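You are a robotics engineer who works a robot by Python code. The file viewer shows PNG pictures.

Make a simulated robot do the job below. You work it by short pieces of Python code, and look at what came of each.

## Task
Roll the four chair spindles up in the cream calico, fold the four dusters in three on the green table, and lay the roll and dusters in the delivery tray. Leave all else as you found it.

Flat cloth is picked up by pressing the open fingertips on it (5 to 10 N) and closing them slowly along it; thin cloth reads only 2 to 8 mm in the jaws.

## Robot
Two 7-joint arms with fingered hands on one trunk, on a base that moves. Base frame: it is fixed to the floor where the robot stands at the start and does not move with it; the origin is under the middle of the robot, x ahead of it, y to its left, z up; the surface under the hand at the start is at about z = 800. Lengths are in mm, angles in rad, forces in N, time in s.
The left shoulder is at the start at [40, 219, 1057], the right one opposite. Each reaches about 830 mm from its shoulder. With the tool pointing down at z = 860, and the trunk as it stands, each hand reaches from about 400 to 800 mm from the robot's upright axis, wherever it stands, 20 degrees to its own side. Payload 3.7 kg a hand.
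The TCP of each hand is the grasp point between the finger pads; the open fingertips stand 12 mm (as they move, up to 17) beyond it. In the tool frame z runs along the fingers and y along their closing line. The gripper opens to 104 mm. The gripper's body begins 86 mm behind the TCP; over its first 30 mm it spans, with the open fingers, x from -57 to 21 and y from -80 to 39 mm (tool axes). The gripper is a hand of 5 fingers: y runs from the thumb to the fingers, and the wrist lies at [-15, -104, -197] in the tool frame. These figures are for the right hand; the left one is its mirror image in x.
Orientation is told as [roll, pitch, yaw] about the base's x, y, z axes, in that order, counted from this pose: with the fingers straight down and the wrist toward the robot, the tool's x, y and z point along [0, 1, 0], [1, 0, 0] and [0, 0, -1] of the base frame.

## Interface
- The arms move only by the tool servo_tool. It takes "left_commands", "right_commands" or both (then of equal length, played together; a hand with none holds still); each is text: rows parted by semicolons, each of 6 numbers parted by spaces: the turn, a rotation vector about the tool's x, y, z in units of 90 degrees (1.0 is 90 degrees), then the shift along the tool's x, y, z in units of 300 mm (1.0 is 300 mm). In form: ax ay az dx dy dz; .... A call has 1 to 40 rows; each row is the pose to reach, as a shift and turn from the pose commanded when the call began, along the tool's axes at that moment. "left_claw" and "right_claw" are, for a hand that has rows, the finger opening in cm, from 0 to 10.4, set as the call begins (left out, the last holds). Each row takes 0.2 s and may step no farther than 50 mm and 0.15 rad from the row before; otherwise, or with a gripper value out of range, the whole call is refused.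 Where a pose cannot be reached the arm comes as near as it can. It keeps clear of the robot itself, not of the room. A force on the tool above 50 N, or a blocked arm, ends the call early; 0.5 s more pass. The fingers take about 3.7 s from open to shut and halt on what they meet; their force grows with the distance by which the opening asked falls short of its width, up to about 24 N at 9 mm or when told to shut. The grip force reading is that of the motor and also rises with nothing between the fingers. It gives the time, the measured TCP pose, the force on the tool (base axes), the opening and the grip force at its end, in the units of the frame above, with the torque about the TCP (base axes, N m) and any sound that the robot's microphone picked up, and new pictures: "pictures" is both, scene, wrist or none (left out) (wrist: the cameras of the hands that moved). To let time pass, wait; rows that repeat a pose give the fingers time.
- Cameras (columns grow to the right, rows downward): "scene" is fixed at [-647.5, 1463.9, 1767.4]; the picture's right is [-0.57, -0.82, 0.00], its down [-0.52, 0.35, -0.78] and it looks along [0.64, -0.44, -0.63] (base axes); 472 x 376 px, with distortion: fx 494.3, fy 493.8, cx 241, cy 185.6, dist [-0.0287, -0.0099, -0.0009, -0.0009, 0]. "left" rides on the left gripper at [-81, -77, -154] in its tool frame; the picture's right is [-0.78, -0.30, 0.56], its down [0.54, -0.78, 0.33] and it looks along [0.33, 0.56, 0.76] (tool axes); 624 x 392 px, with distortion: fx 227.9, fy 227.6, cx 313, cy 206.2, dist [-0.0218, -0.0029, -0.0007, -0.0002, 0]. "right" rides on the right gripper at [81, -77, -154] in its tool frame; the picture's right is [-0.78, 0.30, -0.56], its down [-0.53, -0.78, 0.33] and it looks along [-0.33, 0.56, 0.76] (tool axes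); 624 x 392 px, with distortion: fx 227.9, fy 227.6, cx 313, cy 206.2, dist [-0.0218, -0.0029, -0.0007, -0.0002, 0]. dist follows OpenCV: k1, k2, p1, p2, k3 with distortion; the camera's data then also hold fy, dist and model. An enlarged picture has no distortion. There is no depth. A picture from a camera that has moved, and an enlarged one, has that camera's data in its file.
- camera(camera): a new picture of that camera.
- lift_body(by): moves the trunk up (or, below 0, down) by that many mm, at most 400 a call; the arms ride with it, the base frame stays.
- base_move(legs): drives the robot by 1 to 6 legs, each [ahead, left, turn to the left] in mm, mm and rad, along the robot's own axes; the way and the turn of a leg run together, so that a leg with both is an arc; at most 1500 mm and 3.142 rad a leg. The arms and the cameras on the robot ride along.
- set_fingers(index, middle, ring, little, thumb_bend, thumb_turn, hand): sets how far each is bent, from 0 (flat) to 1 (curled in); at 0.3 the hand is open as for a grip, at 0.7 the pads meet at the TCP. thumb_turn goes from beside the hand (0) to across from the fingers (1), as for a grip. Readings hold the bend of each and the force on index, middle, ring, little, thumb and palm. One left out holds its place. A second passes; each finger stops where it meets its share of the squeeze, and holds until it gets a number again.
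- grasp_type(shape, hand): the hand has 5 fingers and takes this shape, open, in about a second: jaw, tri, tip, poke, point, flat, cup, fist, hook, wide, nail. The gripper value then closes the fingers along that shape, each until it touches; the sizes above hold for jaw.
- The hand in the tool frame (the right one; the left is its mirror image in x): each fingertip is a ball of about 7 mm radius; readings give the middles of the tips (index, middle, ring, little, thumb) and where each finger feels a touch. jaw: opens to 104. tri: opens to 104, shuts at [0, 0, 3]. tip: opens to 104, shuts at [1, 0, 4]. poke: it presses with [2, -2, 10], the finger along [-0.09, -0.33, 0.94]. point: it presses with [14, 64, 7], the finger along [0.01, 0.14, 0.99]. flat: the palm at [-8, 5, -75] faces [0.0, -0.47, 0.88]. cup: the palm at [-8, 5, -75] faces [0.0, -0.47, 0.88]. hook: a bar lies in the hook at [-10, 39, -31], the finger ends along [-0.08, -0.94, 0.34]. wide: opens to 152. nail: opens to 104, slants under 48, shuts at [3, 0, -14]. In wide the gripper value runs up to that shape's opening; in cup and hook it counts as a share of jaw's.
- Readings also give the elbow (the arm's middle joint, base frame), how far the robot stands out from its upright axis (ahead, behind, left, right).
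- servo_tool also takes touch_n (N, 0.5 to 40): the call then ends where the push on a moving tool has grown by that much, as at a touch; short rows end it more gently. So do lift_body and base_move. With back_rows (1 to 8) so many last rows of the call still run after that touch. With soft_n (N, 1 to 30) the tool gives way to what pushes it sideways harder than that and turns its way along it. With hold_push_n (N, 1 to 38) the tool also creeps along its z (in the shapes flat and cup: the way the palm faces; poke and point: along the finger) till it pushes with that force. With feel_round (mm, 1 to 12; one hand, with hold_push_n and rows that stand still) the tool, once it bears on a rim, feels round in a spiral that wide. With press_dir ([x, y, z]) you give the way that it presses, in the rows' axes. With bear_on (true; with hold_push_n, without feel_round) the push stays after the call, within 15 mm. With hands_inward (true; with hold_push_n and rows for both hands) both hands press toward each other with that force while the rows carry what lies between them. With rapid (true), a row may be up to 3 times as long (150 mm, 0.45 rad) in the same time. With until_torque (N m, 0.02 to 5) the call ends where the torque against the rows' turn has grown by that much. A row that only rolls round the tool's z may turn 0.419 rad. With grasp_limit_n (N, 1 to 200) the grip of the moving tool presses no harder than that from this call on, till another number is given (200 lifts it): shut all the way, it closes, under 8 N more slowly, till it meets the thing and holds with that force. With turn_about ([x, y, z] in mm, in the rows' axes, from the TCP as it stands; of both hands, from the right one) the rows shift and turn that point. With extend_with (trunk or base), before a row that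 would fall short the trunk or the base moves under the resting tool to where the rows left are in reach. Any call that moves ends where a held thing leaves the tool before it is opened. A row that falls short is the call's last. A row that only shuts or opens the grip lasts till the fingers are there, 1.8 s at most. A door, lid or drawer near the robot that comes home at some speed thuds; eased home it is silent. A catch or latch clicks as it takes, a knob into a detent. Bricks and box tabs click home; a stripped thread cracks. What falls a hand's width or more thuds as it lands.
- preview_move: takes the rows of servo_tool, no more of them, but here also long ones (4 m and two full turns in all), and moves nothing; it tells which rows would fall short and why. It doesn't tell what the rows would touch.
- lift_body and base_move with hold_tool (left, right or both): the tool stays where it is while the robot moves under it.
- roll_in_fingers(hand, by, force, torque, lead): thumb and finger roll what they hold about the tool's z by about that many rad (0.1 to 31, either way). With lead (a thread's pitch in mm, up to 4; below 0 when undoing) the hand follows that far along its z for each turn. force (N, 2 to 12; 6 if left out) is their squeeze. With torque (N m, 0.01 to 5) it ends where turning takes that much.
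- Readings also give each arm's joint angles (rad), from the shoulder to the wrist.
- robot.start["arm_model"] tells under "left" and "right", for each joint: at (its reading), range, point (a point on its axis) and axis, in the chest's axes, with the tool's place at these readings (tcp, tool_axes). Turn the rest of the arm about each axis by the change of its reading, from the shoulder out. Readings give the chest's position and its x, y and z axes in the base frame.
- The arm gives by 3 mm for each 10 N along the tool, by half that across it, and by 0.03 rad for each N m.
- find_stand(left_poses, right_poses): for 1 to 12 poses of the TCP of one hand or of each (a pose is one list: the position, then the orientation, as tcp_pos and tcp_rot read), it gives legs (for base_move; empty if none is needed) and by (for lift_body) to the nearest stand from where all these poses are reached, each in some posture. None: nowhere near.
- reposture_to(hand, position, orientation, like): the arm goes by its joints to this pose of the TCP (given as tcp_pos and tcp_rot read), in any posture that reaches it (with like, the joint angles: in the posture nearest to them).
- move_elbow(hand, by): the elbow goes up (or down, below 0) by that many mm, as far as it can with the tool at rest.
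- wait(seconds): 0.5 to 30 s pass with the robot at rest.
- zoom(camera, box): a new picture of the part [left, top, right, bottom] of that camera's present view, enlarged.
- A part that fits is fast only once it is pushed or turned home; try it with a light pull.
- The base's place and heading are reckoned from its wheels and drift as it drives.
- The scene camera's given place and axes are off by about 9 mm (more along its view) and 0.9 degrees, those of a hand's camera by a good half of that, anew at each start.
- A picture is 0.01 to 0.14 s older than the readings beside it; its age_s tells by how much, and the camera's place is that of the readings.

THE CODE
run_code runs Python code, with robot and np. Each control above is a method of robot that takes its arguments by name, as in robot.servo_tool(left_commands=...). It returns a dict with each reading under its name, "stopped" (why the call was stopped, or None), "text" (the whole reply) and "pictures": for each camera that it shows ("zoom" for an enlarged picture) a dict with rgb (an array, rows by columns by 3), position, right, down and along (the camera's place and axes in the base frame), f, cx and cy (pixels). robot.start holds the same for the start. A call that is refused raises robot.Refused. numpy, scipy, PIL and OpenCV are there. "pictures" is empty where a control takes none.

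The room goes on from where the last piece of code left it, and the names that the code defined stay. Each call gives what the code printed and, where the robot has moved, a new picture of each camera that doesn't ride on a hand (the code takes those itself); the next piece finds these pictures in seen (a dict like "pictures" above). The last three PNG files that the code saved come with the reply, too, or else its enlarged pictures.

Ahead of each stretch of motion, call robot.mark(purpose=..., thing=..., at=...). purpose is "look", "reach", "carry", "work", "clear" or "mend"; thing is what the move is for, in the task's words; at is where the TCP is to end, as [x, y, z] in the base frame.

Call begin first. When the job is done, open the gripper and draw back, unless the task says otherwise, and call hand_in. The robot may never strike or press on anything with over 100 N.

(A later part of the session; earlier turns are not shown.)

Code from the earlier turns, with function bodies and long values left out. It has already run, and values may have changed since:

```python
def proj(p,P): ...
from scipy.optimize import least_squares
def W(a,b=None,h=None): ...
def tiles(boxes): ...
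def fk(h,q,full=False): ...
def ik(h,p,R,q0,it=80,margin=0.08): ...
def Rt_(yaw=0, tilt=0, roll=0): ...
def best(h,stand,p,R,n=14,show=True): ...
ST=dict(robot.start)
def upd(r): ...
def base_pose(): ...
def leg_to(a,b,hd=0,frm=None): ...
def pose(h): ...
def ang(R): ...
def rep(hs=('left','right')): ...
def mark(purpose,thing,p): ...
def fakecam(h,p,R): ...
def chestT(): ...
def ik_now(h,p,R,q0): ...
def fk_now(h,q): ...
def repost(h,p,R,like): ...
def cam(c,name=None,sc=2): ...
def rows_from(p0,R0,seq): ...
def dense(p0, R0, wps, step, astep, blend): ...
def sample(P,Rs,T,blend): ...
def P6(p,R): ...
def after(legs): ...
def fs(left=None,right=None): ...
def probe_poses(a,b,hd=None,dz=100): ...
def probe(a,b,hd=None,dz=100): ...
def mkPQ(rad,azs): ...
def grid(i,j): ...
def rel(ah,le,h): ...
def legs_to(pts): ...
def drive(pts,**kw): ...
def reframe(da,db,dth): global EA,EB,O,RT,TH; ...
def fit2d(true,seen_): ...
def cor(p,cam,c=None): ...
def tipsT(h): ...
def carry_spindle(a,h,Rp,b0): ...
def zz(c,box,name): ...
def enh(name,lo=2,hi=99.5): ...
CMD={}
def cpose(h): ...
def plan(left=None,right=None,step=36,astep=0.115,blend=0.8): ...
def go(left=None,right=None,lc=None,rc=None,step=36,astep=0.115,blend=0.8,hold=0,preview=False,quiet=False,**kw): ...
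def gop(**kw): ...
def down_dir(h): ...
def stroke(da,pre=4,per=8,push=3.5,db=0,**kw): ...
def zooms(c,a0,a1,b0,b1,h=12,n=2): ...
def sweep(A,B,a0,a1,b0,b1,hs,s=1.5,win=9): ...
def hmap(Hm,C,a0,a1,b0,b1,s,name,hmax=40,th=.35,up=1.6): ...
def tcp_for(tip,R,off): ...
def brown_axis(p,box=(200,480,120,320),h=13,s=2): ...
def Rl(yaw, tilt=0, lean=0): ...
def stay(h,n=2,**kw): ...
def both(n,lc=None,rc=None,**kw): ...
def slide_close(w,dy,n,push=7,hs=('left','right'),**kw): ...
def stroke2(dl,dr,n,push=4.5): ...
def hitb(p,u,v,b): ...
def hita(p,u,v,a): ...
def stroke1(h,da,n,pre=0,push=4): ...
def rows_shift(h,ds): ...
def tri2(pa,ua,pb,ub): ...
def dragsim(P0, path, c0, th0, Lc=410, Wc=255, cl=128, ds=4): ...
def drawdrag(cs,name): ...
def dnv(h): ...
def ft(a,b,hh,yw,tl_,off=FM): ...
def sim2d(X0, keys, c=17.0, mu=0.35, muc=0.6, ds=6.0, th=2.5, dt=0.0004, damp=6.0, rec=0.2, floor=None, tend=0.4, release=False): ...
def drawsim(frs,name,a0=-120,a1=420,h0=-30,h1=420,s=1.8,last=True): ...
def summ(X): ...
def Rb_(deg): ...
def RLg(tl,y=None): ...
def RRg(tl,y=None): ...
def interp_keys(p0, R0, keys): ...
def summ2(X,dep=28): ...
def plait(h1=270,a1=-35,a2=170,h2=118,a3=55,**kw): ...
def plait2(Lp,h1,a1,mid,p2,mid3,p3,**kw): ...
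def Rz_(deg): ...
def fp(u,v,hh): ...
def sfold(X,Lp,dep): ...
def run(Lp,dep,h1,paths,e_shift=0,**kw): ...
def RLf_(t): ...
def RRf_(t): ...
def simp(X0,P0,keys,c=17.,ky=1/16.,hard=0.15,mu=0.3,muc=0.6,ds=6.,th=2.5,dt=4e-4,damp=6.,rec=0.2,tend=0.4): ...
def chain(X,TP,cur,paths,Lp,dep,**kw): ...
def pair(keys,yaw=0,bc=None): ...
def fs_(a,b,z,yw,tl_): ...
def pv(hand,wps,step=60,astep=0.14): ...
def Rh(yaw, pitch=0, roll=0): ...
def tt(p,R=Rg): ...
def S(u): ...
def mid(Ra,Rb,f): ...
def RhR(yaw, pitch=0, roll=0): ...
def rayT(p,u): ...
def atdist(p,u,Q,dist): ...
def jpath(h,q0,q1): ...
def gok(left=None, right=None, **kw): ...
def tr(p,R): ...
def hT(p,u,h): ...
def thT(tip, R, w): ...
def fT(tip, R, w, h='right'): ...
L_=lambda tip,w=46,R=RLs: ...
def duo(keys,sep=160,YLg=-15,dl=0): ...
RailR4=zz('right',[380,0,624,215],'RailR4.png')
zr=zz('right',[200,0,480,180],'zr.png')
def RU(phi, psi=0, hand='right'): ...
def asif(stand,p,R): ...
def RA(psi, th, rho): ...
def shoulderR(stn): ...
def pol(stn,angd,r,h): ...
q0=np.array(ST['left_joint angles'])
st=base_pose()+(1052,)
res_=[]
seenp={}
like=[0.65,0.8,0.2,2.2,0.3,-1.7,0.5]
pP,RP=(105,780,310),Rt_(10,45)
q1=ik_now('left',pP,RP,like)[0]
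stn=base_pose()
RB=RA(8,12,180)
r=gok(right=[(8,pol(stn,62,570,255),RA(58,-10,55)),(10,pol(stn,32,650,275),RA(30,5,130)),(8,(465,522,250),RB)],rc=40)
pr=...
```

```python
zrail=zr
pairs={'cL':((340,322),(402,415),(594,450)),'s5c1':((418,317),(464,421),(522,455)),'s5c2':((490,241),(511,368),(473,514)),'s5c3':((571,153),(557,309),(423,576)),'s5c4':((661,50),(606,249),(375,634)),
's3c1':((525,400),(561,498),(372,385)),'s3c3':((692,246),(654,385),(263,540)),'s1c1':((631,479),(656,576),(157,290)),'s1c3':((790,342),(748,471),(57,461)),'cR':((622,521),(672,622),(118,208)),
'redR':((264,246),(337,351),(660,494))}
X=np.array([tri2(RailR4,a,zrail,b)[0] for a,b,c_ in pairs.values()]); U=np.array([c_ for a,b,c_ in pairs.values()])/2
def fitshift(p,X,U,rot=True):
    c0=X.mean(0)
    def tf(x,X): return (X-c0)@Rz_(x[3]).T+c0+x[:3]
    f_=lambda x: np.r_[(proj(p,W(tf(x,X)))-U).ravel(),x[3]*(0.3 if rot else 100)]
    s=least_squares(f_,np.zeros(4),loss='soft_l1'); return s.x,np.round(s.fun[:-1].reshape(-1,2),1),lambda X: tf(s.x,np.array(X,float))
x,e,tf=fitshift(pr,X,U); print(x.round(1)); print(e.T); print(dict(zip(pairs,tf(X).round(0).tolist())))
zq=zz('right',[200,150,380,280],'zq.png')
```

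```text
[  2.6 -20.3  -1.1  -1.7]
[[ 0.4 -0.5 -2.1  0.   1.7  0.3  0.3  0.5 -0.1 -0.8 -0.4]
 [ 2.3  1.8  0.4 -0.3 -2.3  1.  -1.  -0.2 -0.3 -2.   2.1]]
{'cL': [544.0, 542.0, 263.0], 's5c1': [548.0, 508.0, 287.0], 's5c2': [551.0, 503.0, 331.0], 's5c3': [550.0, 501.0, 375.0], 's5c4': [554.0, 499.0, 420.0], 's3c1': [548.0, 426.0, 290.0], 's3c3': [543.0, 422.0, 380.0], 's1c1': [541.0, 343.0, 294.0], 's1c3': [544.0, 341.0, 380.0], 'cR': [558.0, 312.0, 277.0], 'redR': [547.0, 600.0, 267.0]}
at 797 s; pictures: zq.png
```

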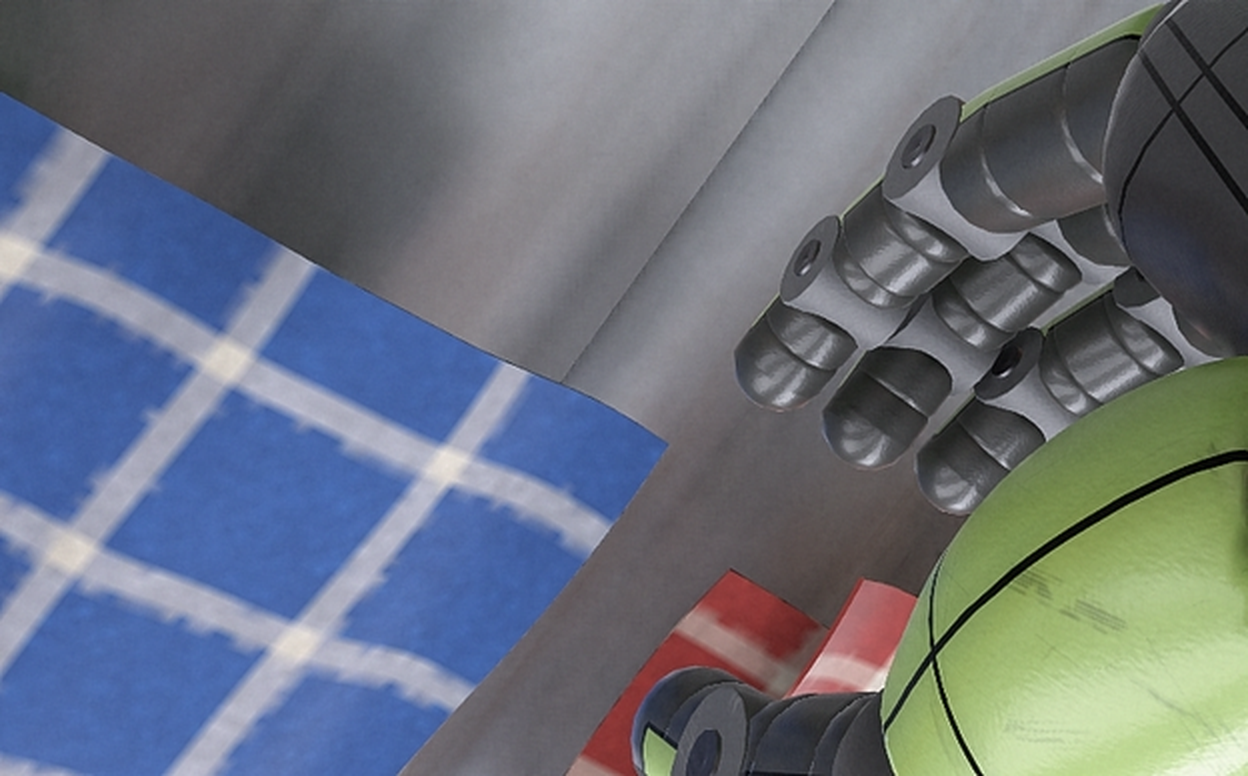

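```python
print(hita(zq,447/2,466/2,548).round(0),hita(zq,513/2,366/2,548).round(0))
r=gok(right=[(3,(543,509,260),RB),(2,(546,509,285),RB)])
if r: zq=zz('right',[230,170,400,300],'zq.png'); zs=zz('scene',[35,55,105,115],'zs.png'); print(tipsT('right').round(0))
```

```text
[548. 506. 286.] [548. 506. 263.]
5 rows ['every row is in reach']
t 798.0 stopped None base [-452.   438.9   72.2] chest 1050.5
  right [545.4 507.7 284.8] [   8.2  -49.8 -179.7] F [-2.9  3.6  1.7] w 39.9 gf 0.1 ff [0.1, 0.0, 0.1, 0.0, 0.1, 0.0] q [ 1.94  1.54 -2.03  0.9  -0.17 -0.49 -1.33]
[[566. 505. 266.]
 [564. 522. 266.]
 [560. 537. 265.]
 [548. 552. 254.]
 [530. 506. 307.]]
at 798 s; pictures: scene, zq.png, zs.png
```

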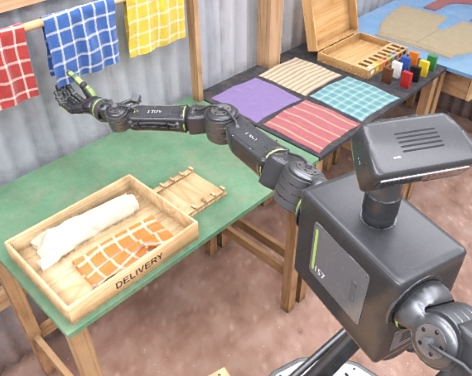

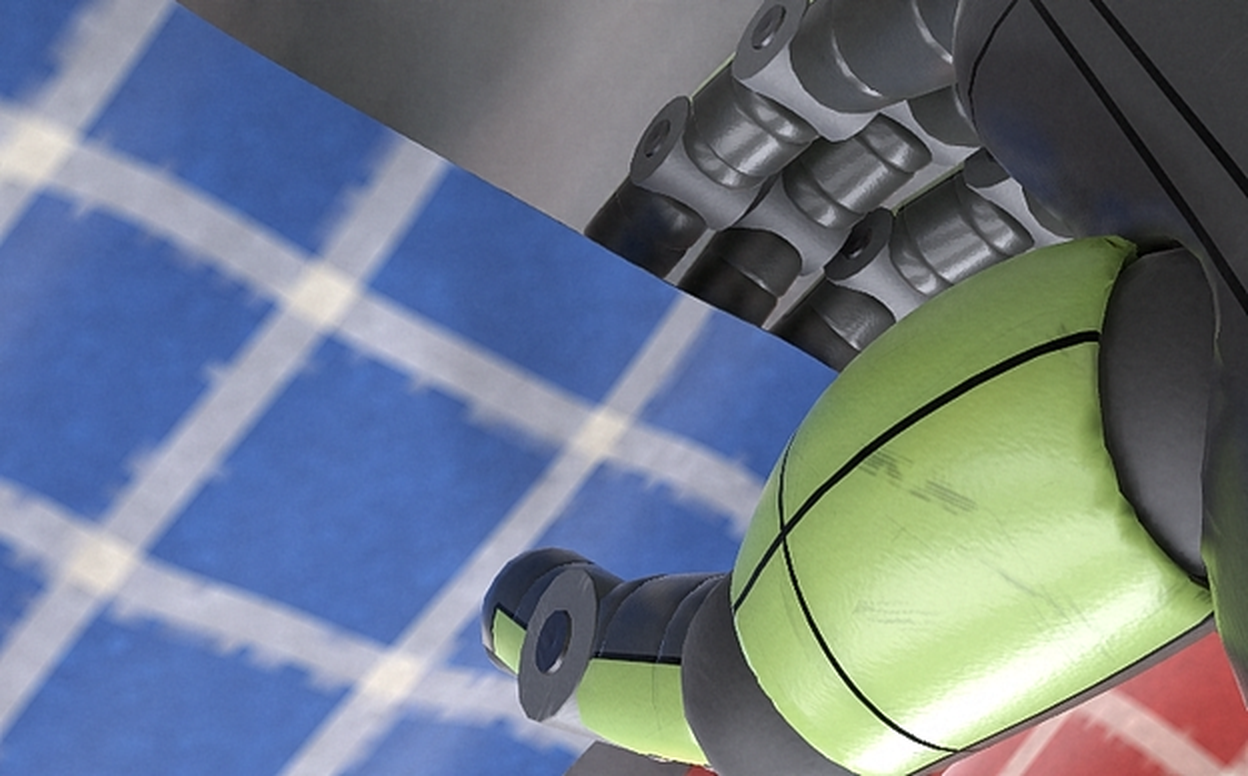

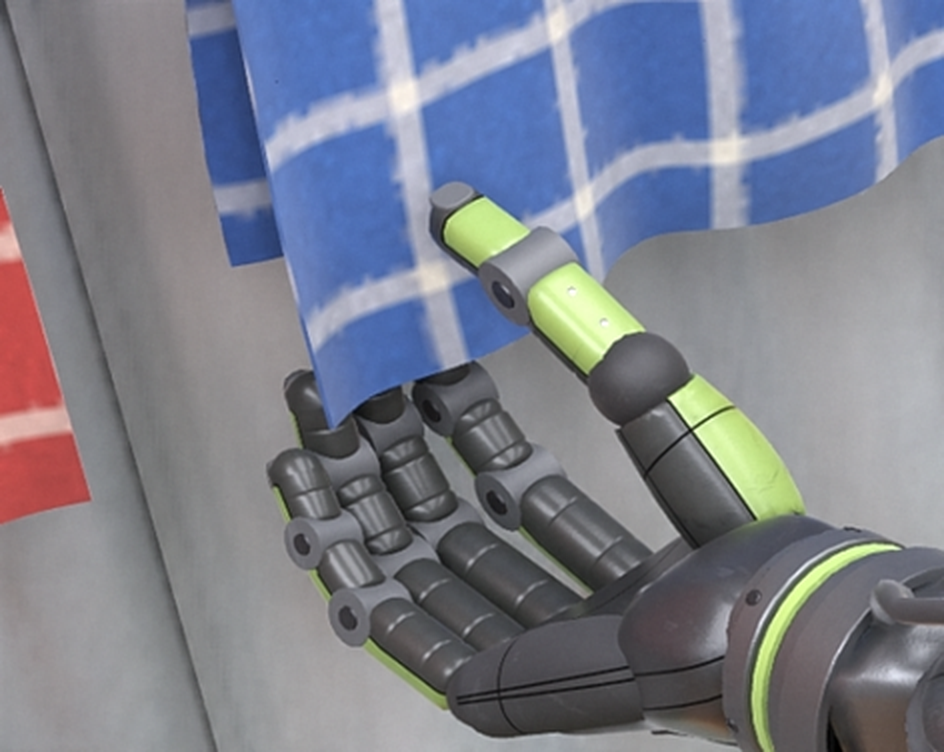

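```python
r=gok(right=[(1,(546,508,288),RB),(7,(546,508,288),RB)],rc=0,grasp_limit_n=12)
if r: zq=zz('right',[230,170,400,300],'zq.png'); zs=zz('scene',[35,55,105,115],'zs.png')
```

```text
8 rows ['every row is in reach']
t 800.1 stopped None base [-452.   438.9   72.2] chest 1050.5
  right [545.1 507.1 287.1] [   8.1  -49.8 -179.7] F [-2.8  4.   1.4] w 0.0 gf 0.1 ff [0.1, 0.0, 0.0, 0.0, 0.1, 0.0] q [ 1.95  1.54 -2.02  0.91 -0.17 -0.49 -1.35]
at 801 s; pictures: scene, zq.png, zs.png
```

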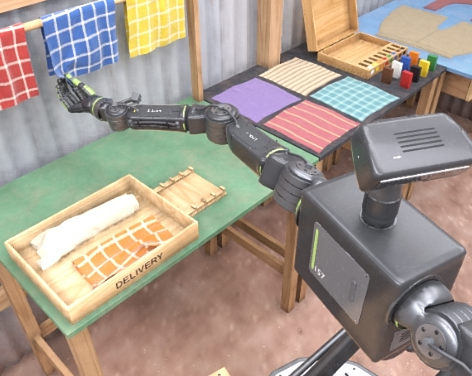

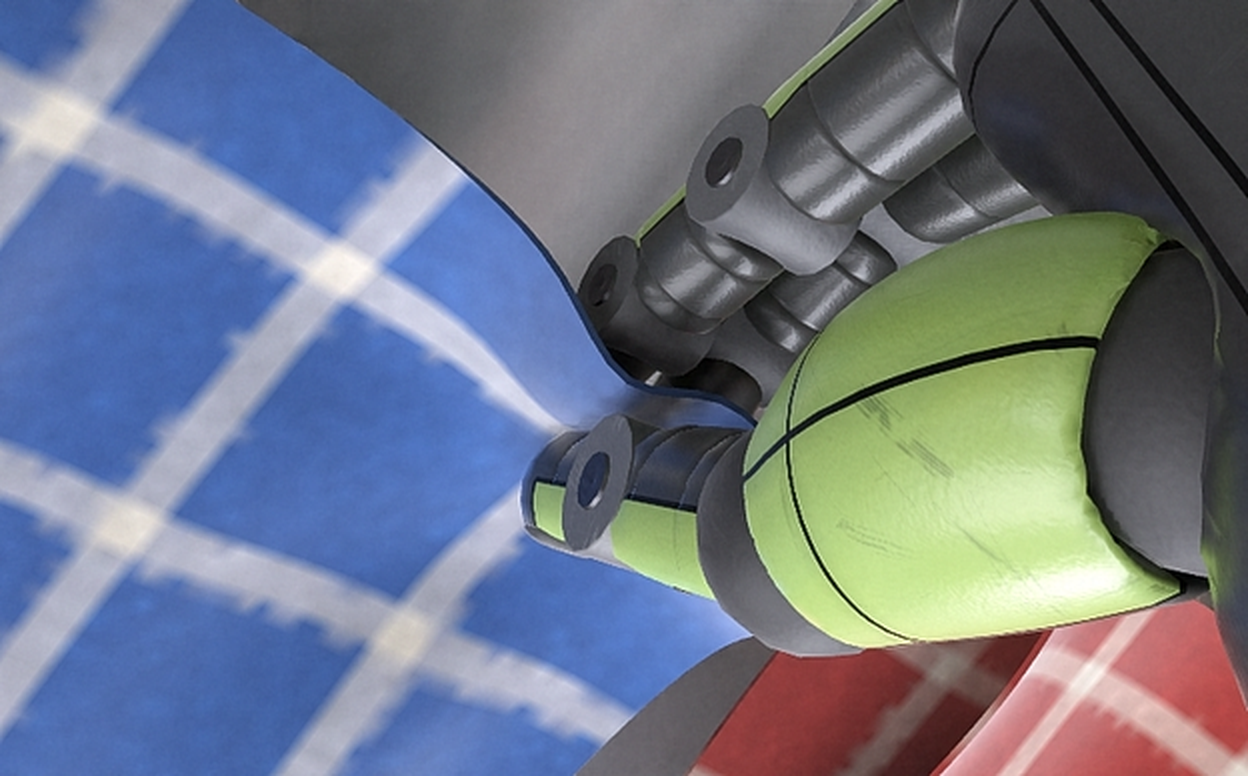

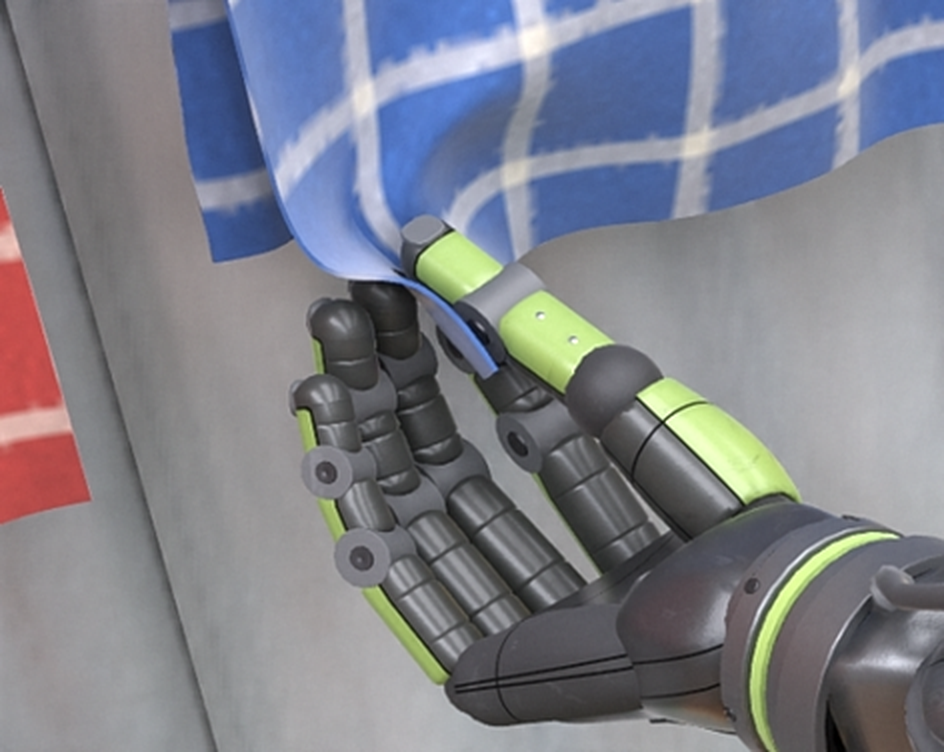

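```python
mark('carry','blue duster',(135,400,480))
keys=[(2,(545,508,288),RB),(4,(440,508,350),RA(8,12,168)),(8,(320,505,440),RA(8,8,105)),(8,(215,490,490),RA(5,-8,45)),(6,(150,420,490),RA(-8,-16,0))]
r=gok(right=keys,preview=True)
```

```text
29 rows ['right hand would fall short: row 29 (row 29: joint 2, 7 at its end (1 is at the shoulder); short by 7.0 mm and 2.164 rad; another posture of the arm reaches the last pose; with extend_with the robot looks for a place from which the rows are in reach)']
at 802 s; pictures: scene
```

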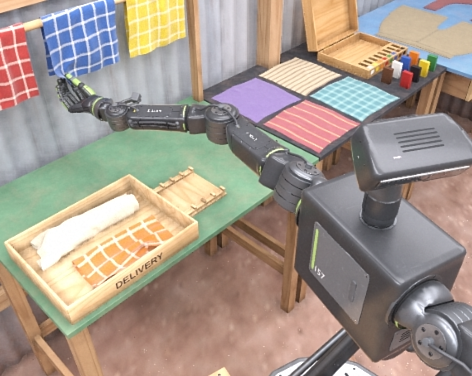

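```python
home=(-445,440,-8.7)
pe,Re=asif(home,(135,300,520),Rt_(-22,50)); print(pe.round(),ang(Re).round())
keys=[(2,(545,508,288),RB),(4,(440,508,360),RA(8,12,168)),(7,(330,520,470),RA(11,10,115)),(7,(240,600,535),RA(22,2,60)),(7,pol(stn,52,560,528),RA(42,-8,10)),(6,pe,Re)]
r=gok(right=keys,preview=True)
```

```text
[-222.  990.  520.] [59. 50.  0.]
35 rows ['every row is in reach']
at 802 s; pictures: scene
```

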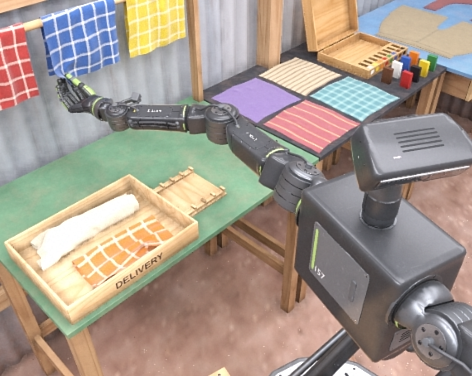

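```python
r=gok(right=keys[:4])
if r: pr=cam('right','pr.png'); ps=cam('scene','ps.png')
```

```text
20 rows ['every row is in reach']
t 806.8 stopped None base [-452.   438.9   72.2] chest 1050.2
  right [238.7 598.9 535.1] [ 81.5  27.2 -76.9] F [-1.9  2.1  0.8] w 0.0 gf 12.3 ff [0.1, 0.0, 0.0, 0.0, 0.0, 0.0] q [ 2.49  1.45 -1.46  1.83  0.61 -1.37 -0.41]
at 808 s; pictures: scene, pr.png, ps.png
```

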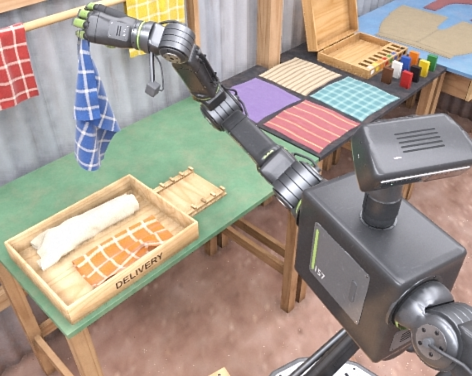

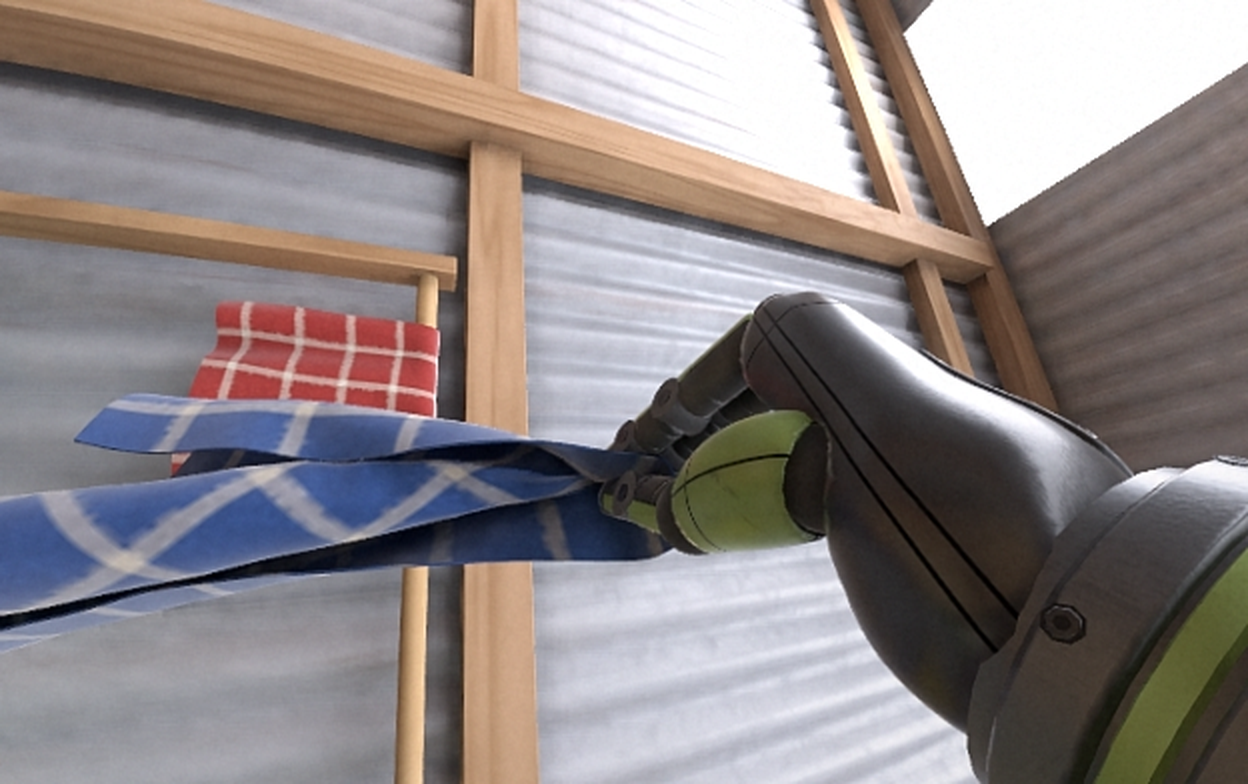

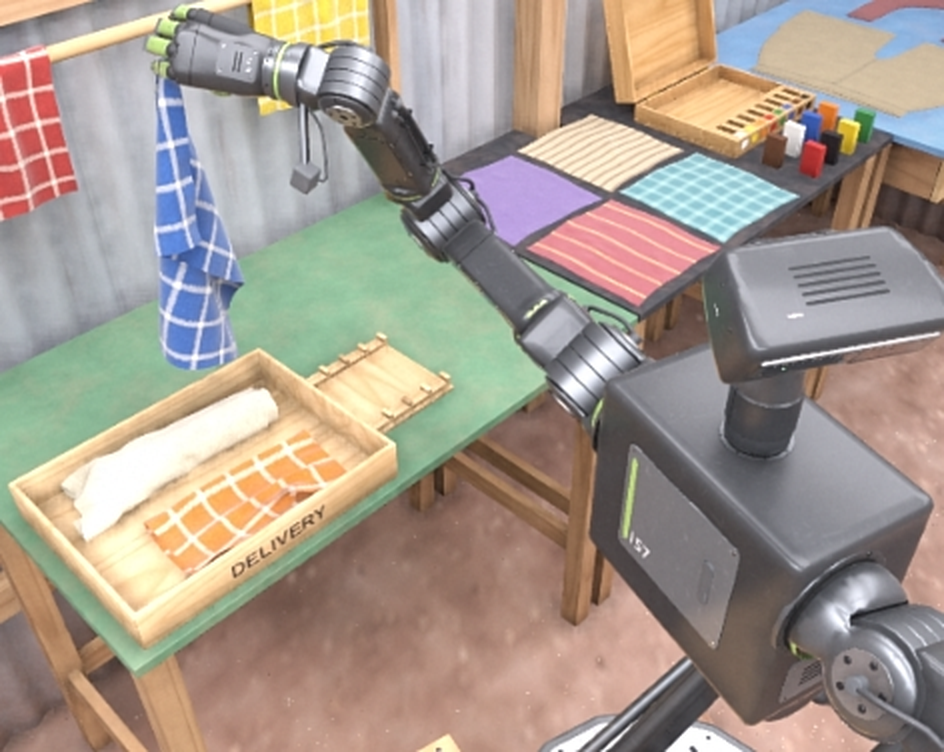

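```python
zr=zz('right',[0,170,250,330],'zr.png'); zs=zz('scene',[55,60,155,150],'zs.png')
```

```text
at 811 s; pictures: zr.png, zs.png
```

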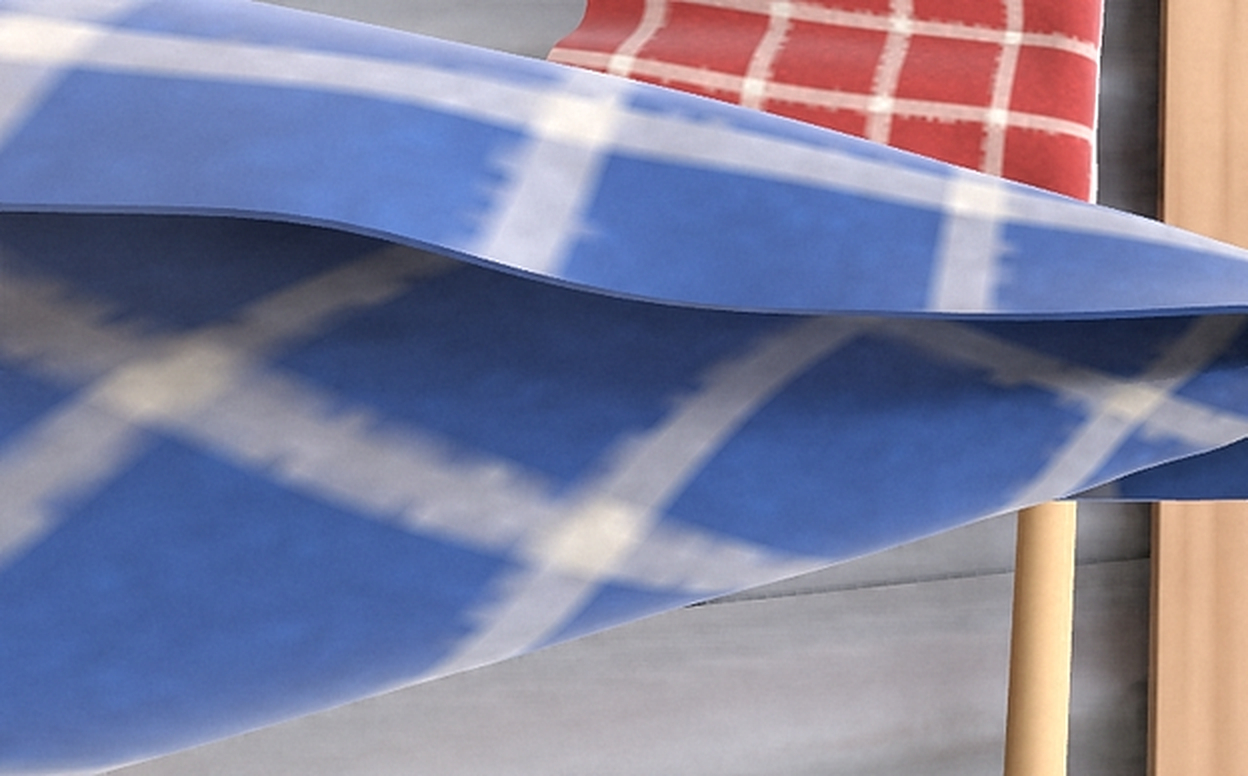

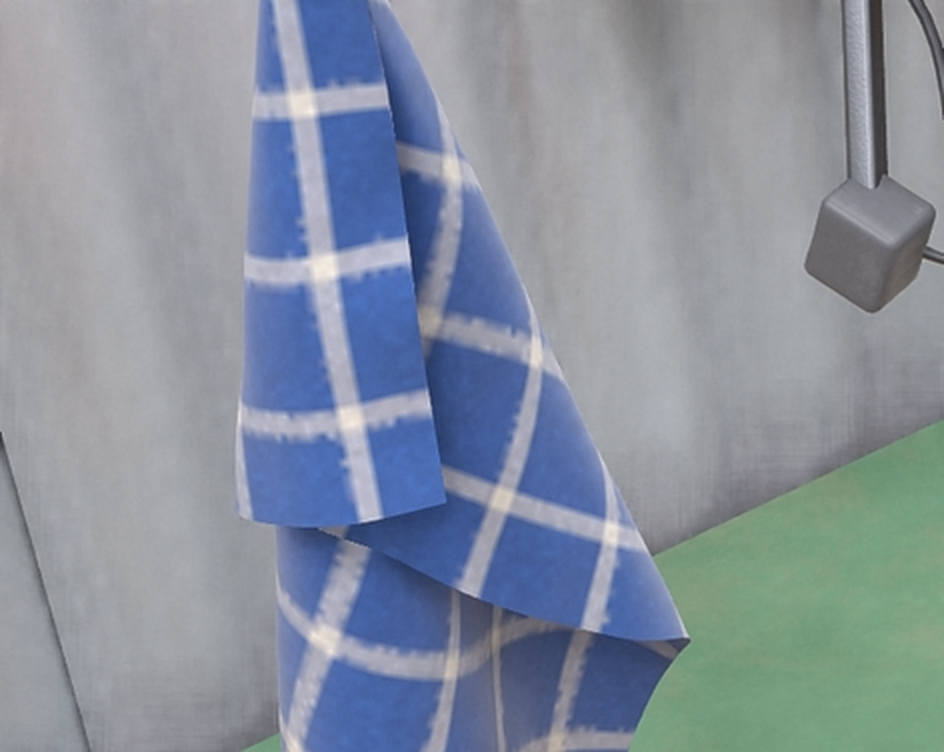

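```python
pr=cam('right','pr.png')
for k,(a,b) in {'s1c1':((188,407),(350,420)),'B':((77,440),(444,503)),'s2c1':((305,408),(323,268)),'e_c1':((120,405),(370,520)),'s1hem':((168,450),(430,402)),'s3c1':((410,424),(302,103))}.items(): print(k,tri2(pr,a,zs,b))
print([hitb(zs,u/2,v/2,640).round(0) for u,v in [(240,518),(370,520),(444,503)]])
```

```text
s1c1 (array([249., 635., 371.]), 33.3)
B (array([239., 620., 345.]), 42.0)
s2c1 (array([245., 633., 412.]), 19.1)
e_c1 (array([252., 637., 344.]), 46.6)
s1hem (array([235., 616., 374.]), 32.7)
s3c1 (array([250., 627., 451.]), 6.0)
[array([324., 640., 289.]), array([241., 640., 324.]), array([195., 640., 349.])]
at 814 s; pictures: pr.png
```

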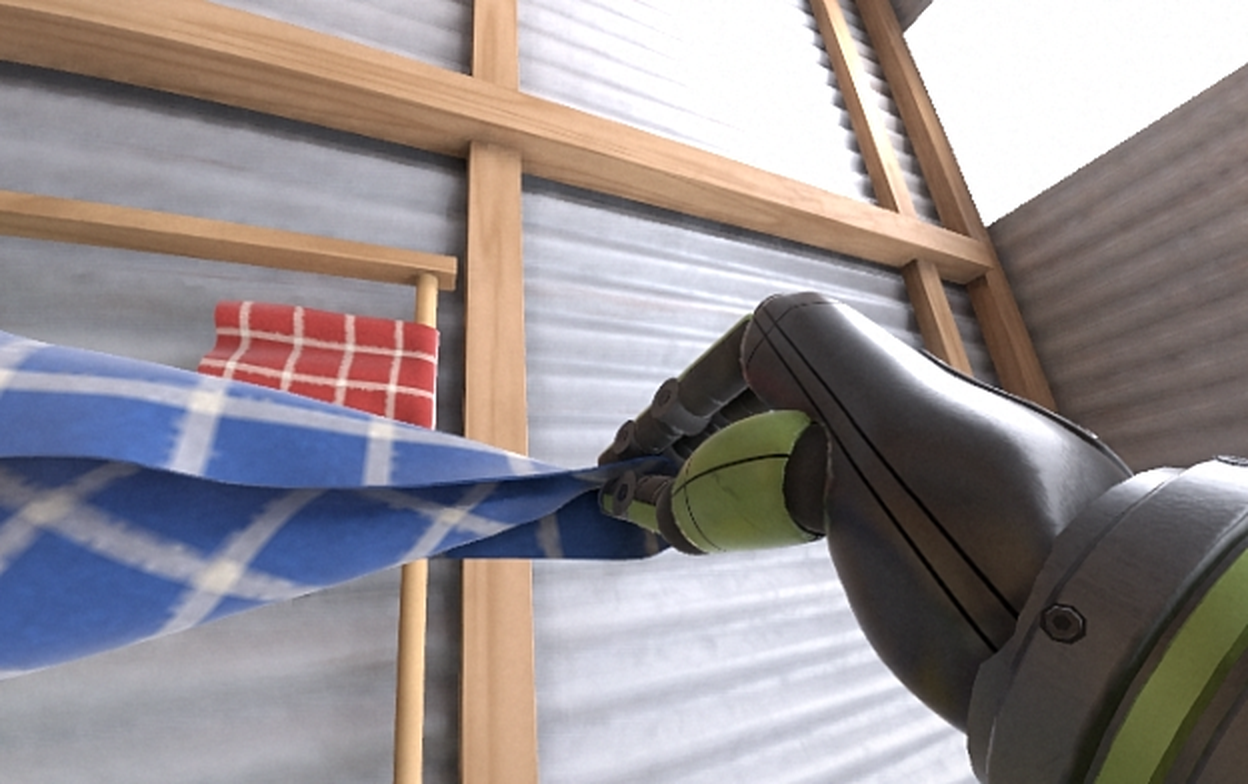

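```python
pe,Re=asif(home,(140,300,520),RA(-3,0,60))
r=gok(right=[(8,pol(stn,52,555,530),RA(48,0,60)),(7,pe,Re)])
if r:
    drive([(-502,440,72),(-502,440,-8.7),(-447,440,-8.7)]); CMD.clear(); rep()
    pl=cam('left','pl.png'); pr=cam('right','pr.png'); ps=cam('scene','ps.png')
```

```text
16 rows ['every row is in reach']
t 818.0 stopped None base [-452.   438.9   72.2] chest 1050.7
  right [-223.2  993.9  520.8] [136.3  26.1 -74.8] F [-0.4  0.9  2. ] w 0.0 gf 12.2 ff [0.0, 0.0, 0.0, 0.0, 0.1, 0.0] q [ 2.2   0.44 -1.48  1.57  0.71 -1.02  0.18]
drive 5.8 s None [-448.4  439.7   -8. ]
t 823.8 stopped None base [-448.4  439.7   -8. ] chest 1050.7
  left [ 81.7 787.1 309.1] [10.6 44.9 -0.1] F [ 0.8 -0.2  1.8] w 21.7 gf 0.1 ff [0.0, 0.0, 0.0, 0.1, 0.1, 0.1] q [ 0.36  1.7   0.06  2.26  0.66 -1.1   1.23]
  right [137.7 309.1 520.4] [ 56.4  26.1 -74.8] F [0.9 0.4 1.7] w 0.0 gf 12.0 ff [0.0, 0.0, 0.0, 0.0, 0.0, 0.0] q [ 2.2   0.44 -1.48  1.57  0.71 -1.03  0.18]
at 826 s; pictures: scene, pl.png, pr.png, ps.png
```

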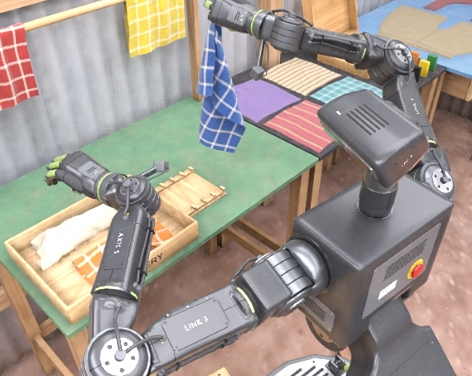

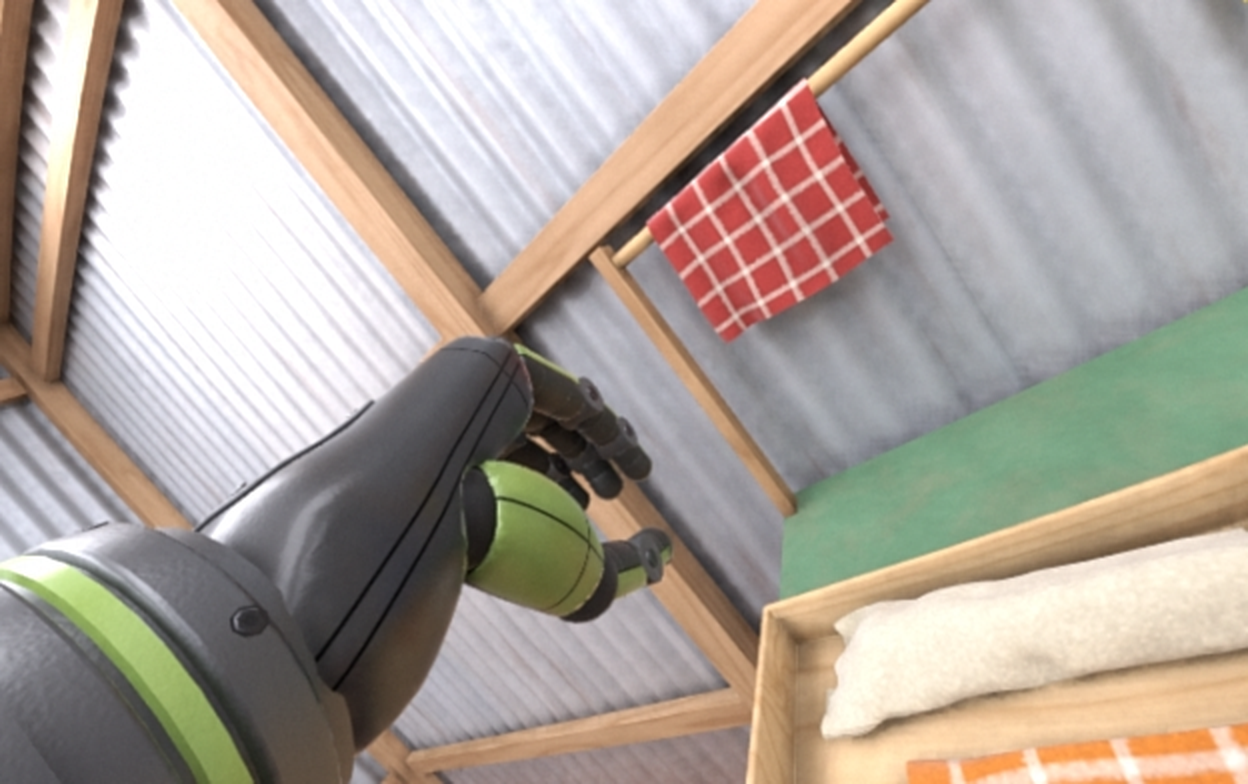

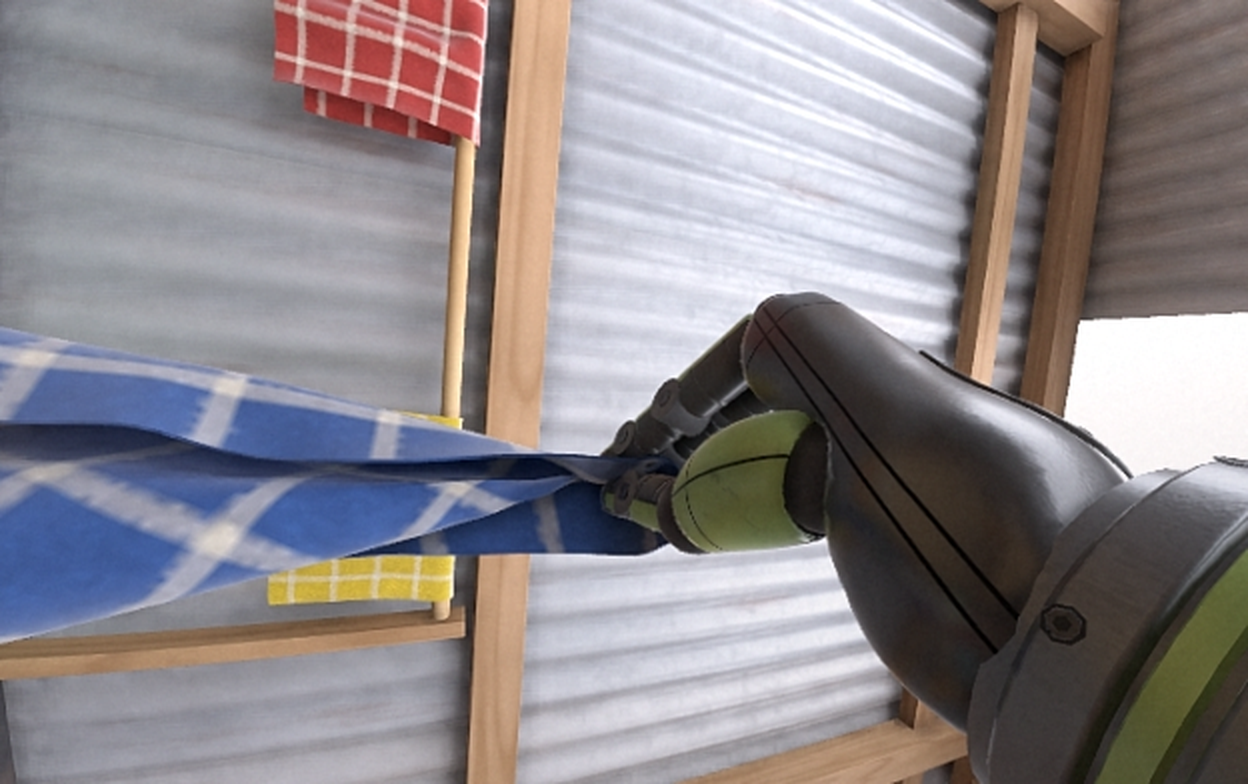

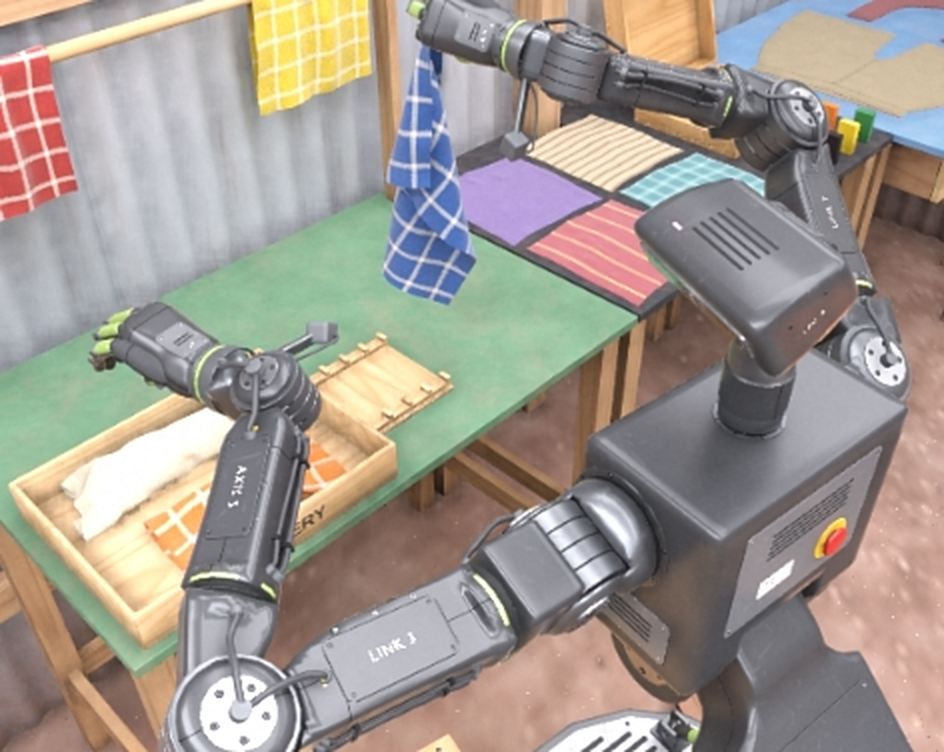

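```python
print(pv('left',[((100,600,305),Rh(-25,5,40)),((75,420,305),Rh(-28,20)),((150,360,310),Rh(-30,22)),((150,360,350),Rh(-30,22))]))
print(robot.preview_move(left_commands='0 0 0 0 0 0').keys())
print(ang(Rh(-25,5,40)),ang(Rh(-25,5,-40)))
pl0=pl; pr0=pr
```

```text
18 rows left hand would fall short: row 10, 11, 12, 13, 14, 15, 16, 17, 18 (row 10: joint 1, 7 at its end (1 is at the shoulder); short by 15.0 mm and 0.07 ra
dict_keys(['stopped', 'text', 'every row is in reach', 'left fingertips at the last pose, as now bent (base frame)', 'pictures'])
[ 69.18272881  39.81729712 -96.5154256 ] [ 60.81727119 -39.81729712 -96.5154256 ]
at 829 s; pictures: scene
```

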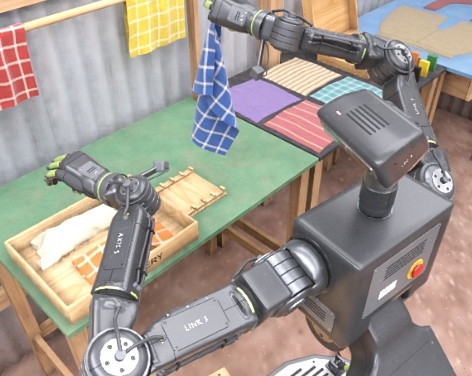

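```python
c,Rc=chestT(); q0=np.array(ST['left_joint angles']); st=base_pose()+(1051,)
res_=[]
for p,R in [((70,430,305),Rh(-28,20)),((80,470,320),Rh(-28,8,20)),((90,560,330),Rh(-25,0,45))]:
    for m,q,e in best('left',st,p,R,n=40,show=False):
        if q[1]<1.2 and m>0.1 and q[5]<0:
            dv,sk,T=jpath('left',q0,q); res_.append((round(max(dv/200,sk/50),2),p,q.round(2),round(dv),round(sk),R))
res_.sort(key=lambda t:t[0]); seenp={}
for x in res_:
    if seenp.get(x[1],0)<5: print(x[:5]); seenp[x[1]]=seenp.get(x[1],0)+1
```

```text
(np.float64(0.72), (90, 560, 330), array([ 0.65,  0.62, -0.52,  2.36, -0.58, -1.17,  1.83]), 56, 36)
(np.float64(0.72), (90, 560, 330), array([ 0.68,  0.66, -0.56,  2.36, -0.58, -1.2 ,  1.87]), 56, 36)
(np.float64(0.72), (90, 560, 330), array([ 0.65,  0.62, -0.52,  2.36, -0.58, -1.16,  1.82]), 57, 36)
(np.float64(0.72), (90, 560, 330), array([ 0.43, -0.26,  0.03,  2.36, -0.21, -0.74,  0.7 ]), 53, 36)
(np.float64(0.72), (90, 560, 330), array([ 0.44, -0.28,  0.04,  2.36, -0.19, -0.74,  0.67]), 53, 36)
(np.float64(1.52), (80, 470, 320), array([ 1.04,  0.47, -1.06,  2.24, -0.68, -1.69,  2.4 ]), 99, 76)
(np.float64(1.54), (80, 470, 320), array([ 0.83,  0.33, -0.84,  2.24, -0.78, -1.52,  2.21]), 102, 77)
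(np.float64(1.61), (80, 470, 320), array([ 0.61,  0.09, -0.61,  2.24, -0.88, -1.26,  1.97]), 105, 80)
(np.float64(1.61), (80, 470, 320), array([ 0.61,  0.08, -0.61,  2.24, -0.88, -1.26,  1.97]), 105, 81)
(np.float64(1.62), (80, 470, 320), array([ 0.59,  0.05, -0.58,  2.24, -0.89, -1.22,  1.94]), 106, 81)
(np.float64(1.97), (70, 430, 305), array([ 0.79,  0.16, -0.92,  2.13, -0.94, -1.57,  2.61]), 131, 99)
(np.float64(2.12), (70, 430, 305), array([ 0.54, -0.08, -0.69,  2.13, -1.08, -1.25,  2.42]), 136, 106)
(np.float64(2.17), (70, 430, 305), array([ 0.46, -0.18, -0.62,  2.13, -1.12, -1.13,  2.35]), 137, 109)
(np.float64(2.18), (70, 430, 305), array([ 0.45, -0.19, -0.61,  2.13, -1.13, -1.11,  2.34]), 137, 109)
(np.float64(2.19), (70, 430, 305), array([ 0.45, -0.2 , -0.6 ,  2.13, -1.13, -1.1 ,  2.33]), 137, 109)
at 829 s; pictures: none, as the robot has not moved
```

```python
mark('reach','blue duster',(150,350,345))
r=repost('left',(90,560,330),Rh(-25,0,45),[0.5,0.2,-0.25,2.36,-0.45,-0.9,1.3]); CMD.pop('left',None); rep(['left'])
r=gok(left=[(7,(75,420,300),Rh(-28,18))],lc=44)
if r: pl=cam('left','pl.png'); zs=zz('scene',[175,40,255,130],'zs.png'); zr=zz('right',[0,150,200,330],'zr.png')
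```

```text
Traceback (most recent call last):
  File "code314", line 2, in <module>
    r=repost('left',(90,560,330),Rh(-25,0,45),[0.5,0.2,-0.25,2.36,-0.45,-0.9,1.3]); CMD.pop('left',None); rep(['left'])
  File "code18", line 4, in repost
    return upd(robot.reposture_to(hand=h,position=[float(v) for v in W(np.array(p,float))],orientation=[float(v) for v in rpyof(RT@R)],like=[float(v) for v in q]))
               ~~~~~~~~~~~~~~~~~~^^^^^^^^^^^^^^^^^^^^^^^^^^^^^^^^^^^^^^^^^^^^^^^^^^^^^^^^^^^^^^^^^^^^^^^^^^^^^^^^^^^^^^^^^^^^^^^^^^^^^^^^^^^^^^^^^^^^^^^^^^^^^^^^^
Refused: it found no way there; nothing moved
at 829 s; pictures: scene
```

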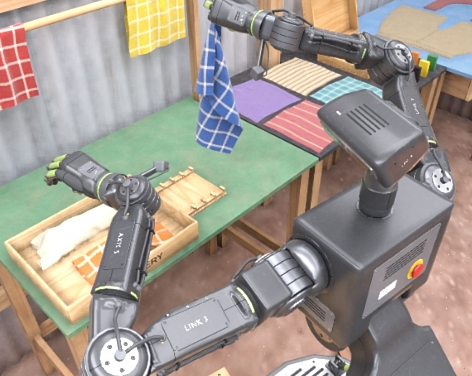

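```python
endp=[((75,420,300),Rh(-28,18)),((150,360,310),Rh(-30,22)),((150,360,350),Rh(-30,22))]
for nm,w in {'low':[((110,740,220),Rh(-5,5,50)),((110,560,250),Rh(-25,10,20))],
 'roll first':[((120,770,300),Rh(-5,10,20)),((110,560,300),Rh(-25,12,5))],
 'roll+out':[((190,780,290),Rh(-5,10,30)),((150,560,300),Rh(-25,12,5))],
 'low2':[((130,760,170),Rt_(10,70)),((110,560,230),Rh(-25,10,20))],
 'yawL':[((120,760,280),Rh(10,15,30)),((110,560,290),Rh(-15,15,5))],
 'direct':[]}.items():
    print(nm,pv('left',w+endp,step=45,astep=.14))
```

```text
low 21 rows every row is in reach
roll first 24 rows every row is in reach
roll+out 23 rows every row is in reach
low2 22 rows every row is in reach
yawL 24 rows every row is in reach
direct 17 rows left hand would fall short: row 10, 11, 12, 13, 14, 15, 16, 17 (row 10: joint 1, 7 at its end (1 is at the shoulder); short by 27.0 mm and 0.14 rad; a
at 832 s; pictures: scene
```

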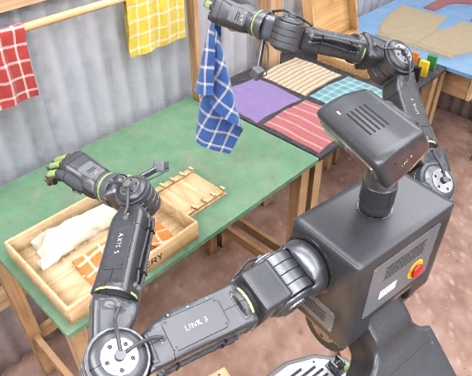

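```python
r=gok(left=[(5,(110,740,230),Rh(-5,5,50)),(6,(110,560,255),Rh(-25,10,20)),(4,(75,420,300),Rh(-28,18))],lc=44)
if r: pl=cam('left','pl.png'); zs=zz('scene',[175,40,255,130],'zs.png'); zr=zz('right',[0,150,200,330],'zr.png')
```

```text
18 rows ['every row is in reach']
t 836.5 stopped None base [-448.6  439.7   -8. ] chest 1050.9
  left [ 72.9 421.7 299.8] [  62.1    0.3 -108.2] F [ 1.3 -0.2  3.8] w 43.3 gf 0.0 ff [0.0, 0.0, 0.1, 0.0, 0.0, 0.1] q [ 0.79  0.12 -0.93  2.1  -0.94 -1.57  2.58]
at 837 s; pictures: scene, pl.png, zs.png, zr.png
```

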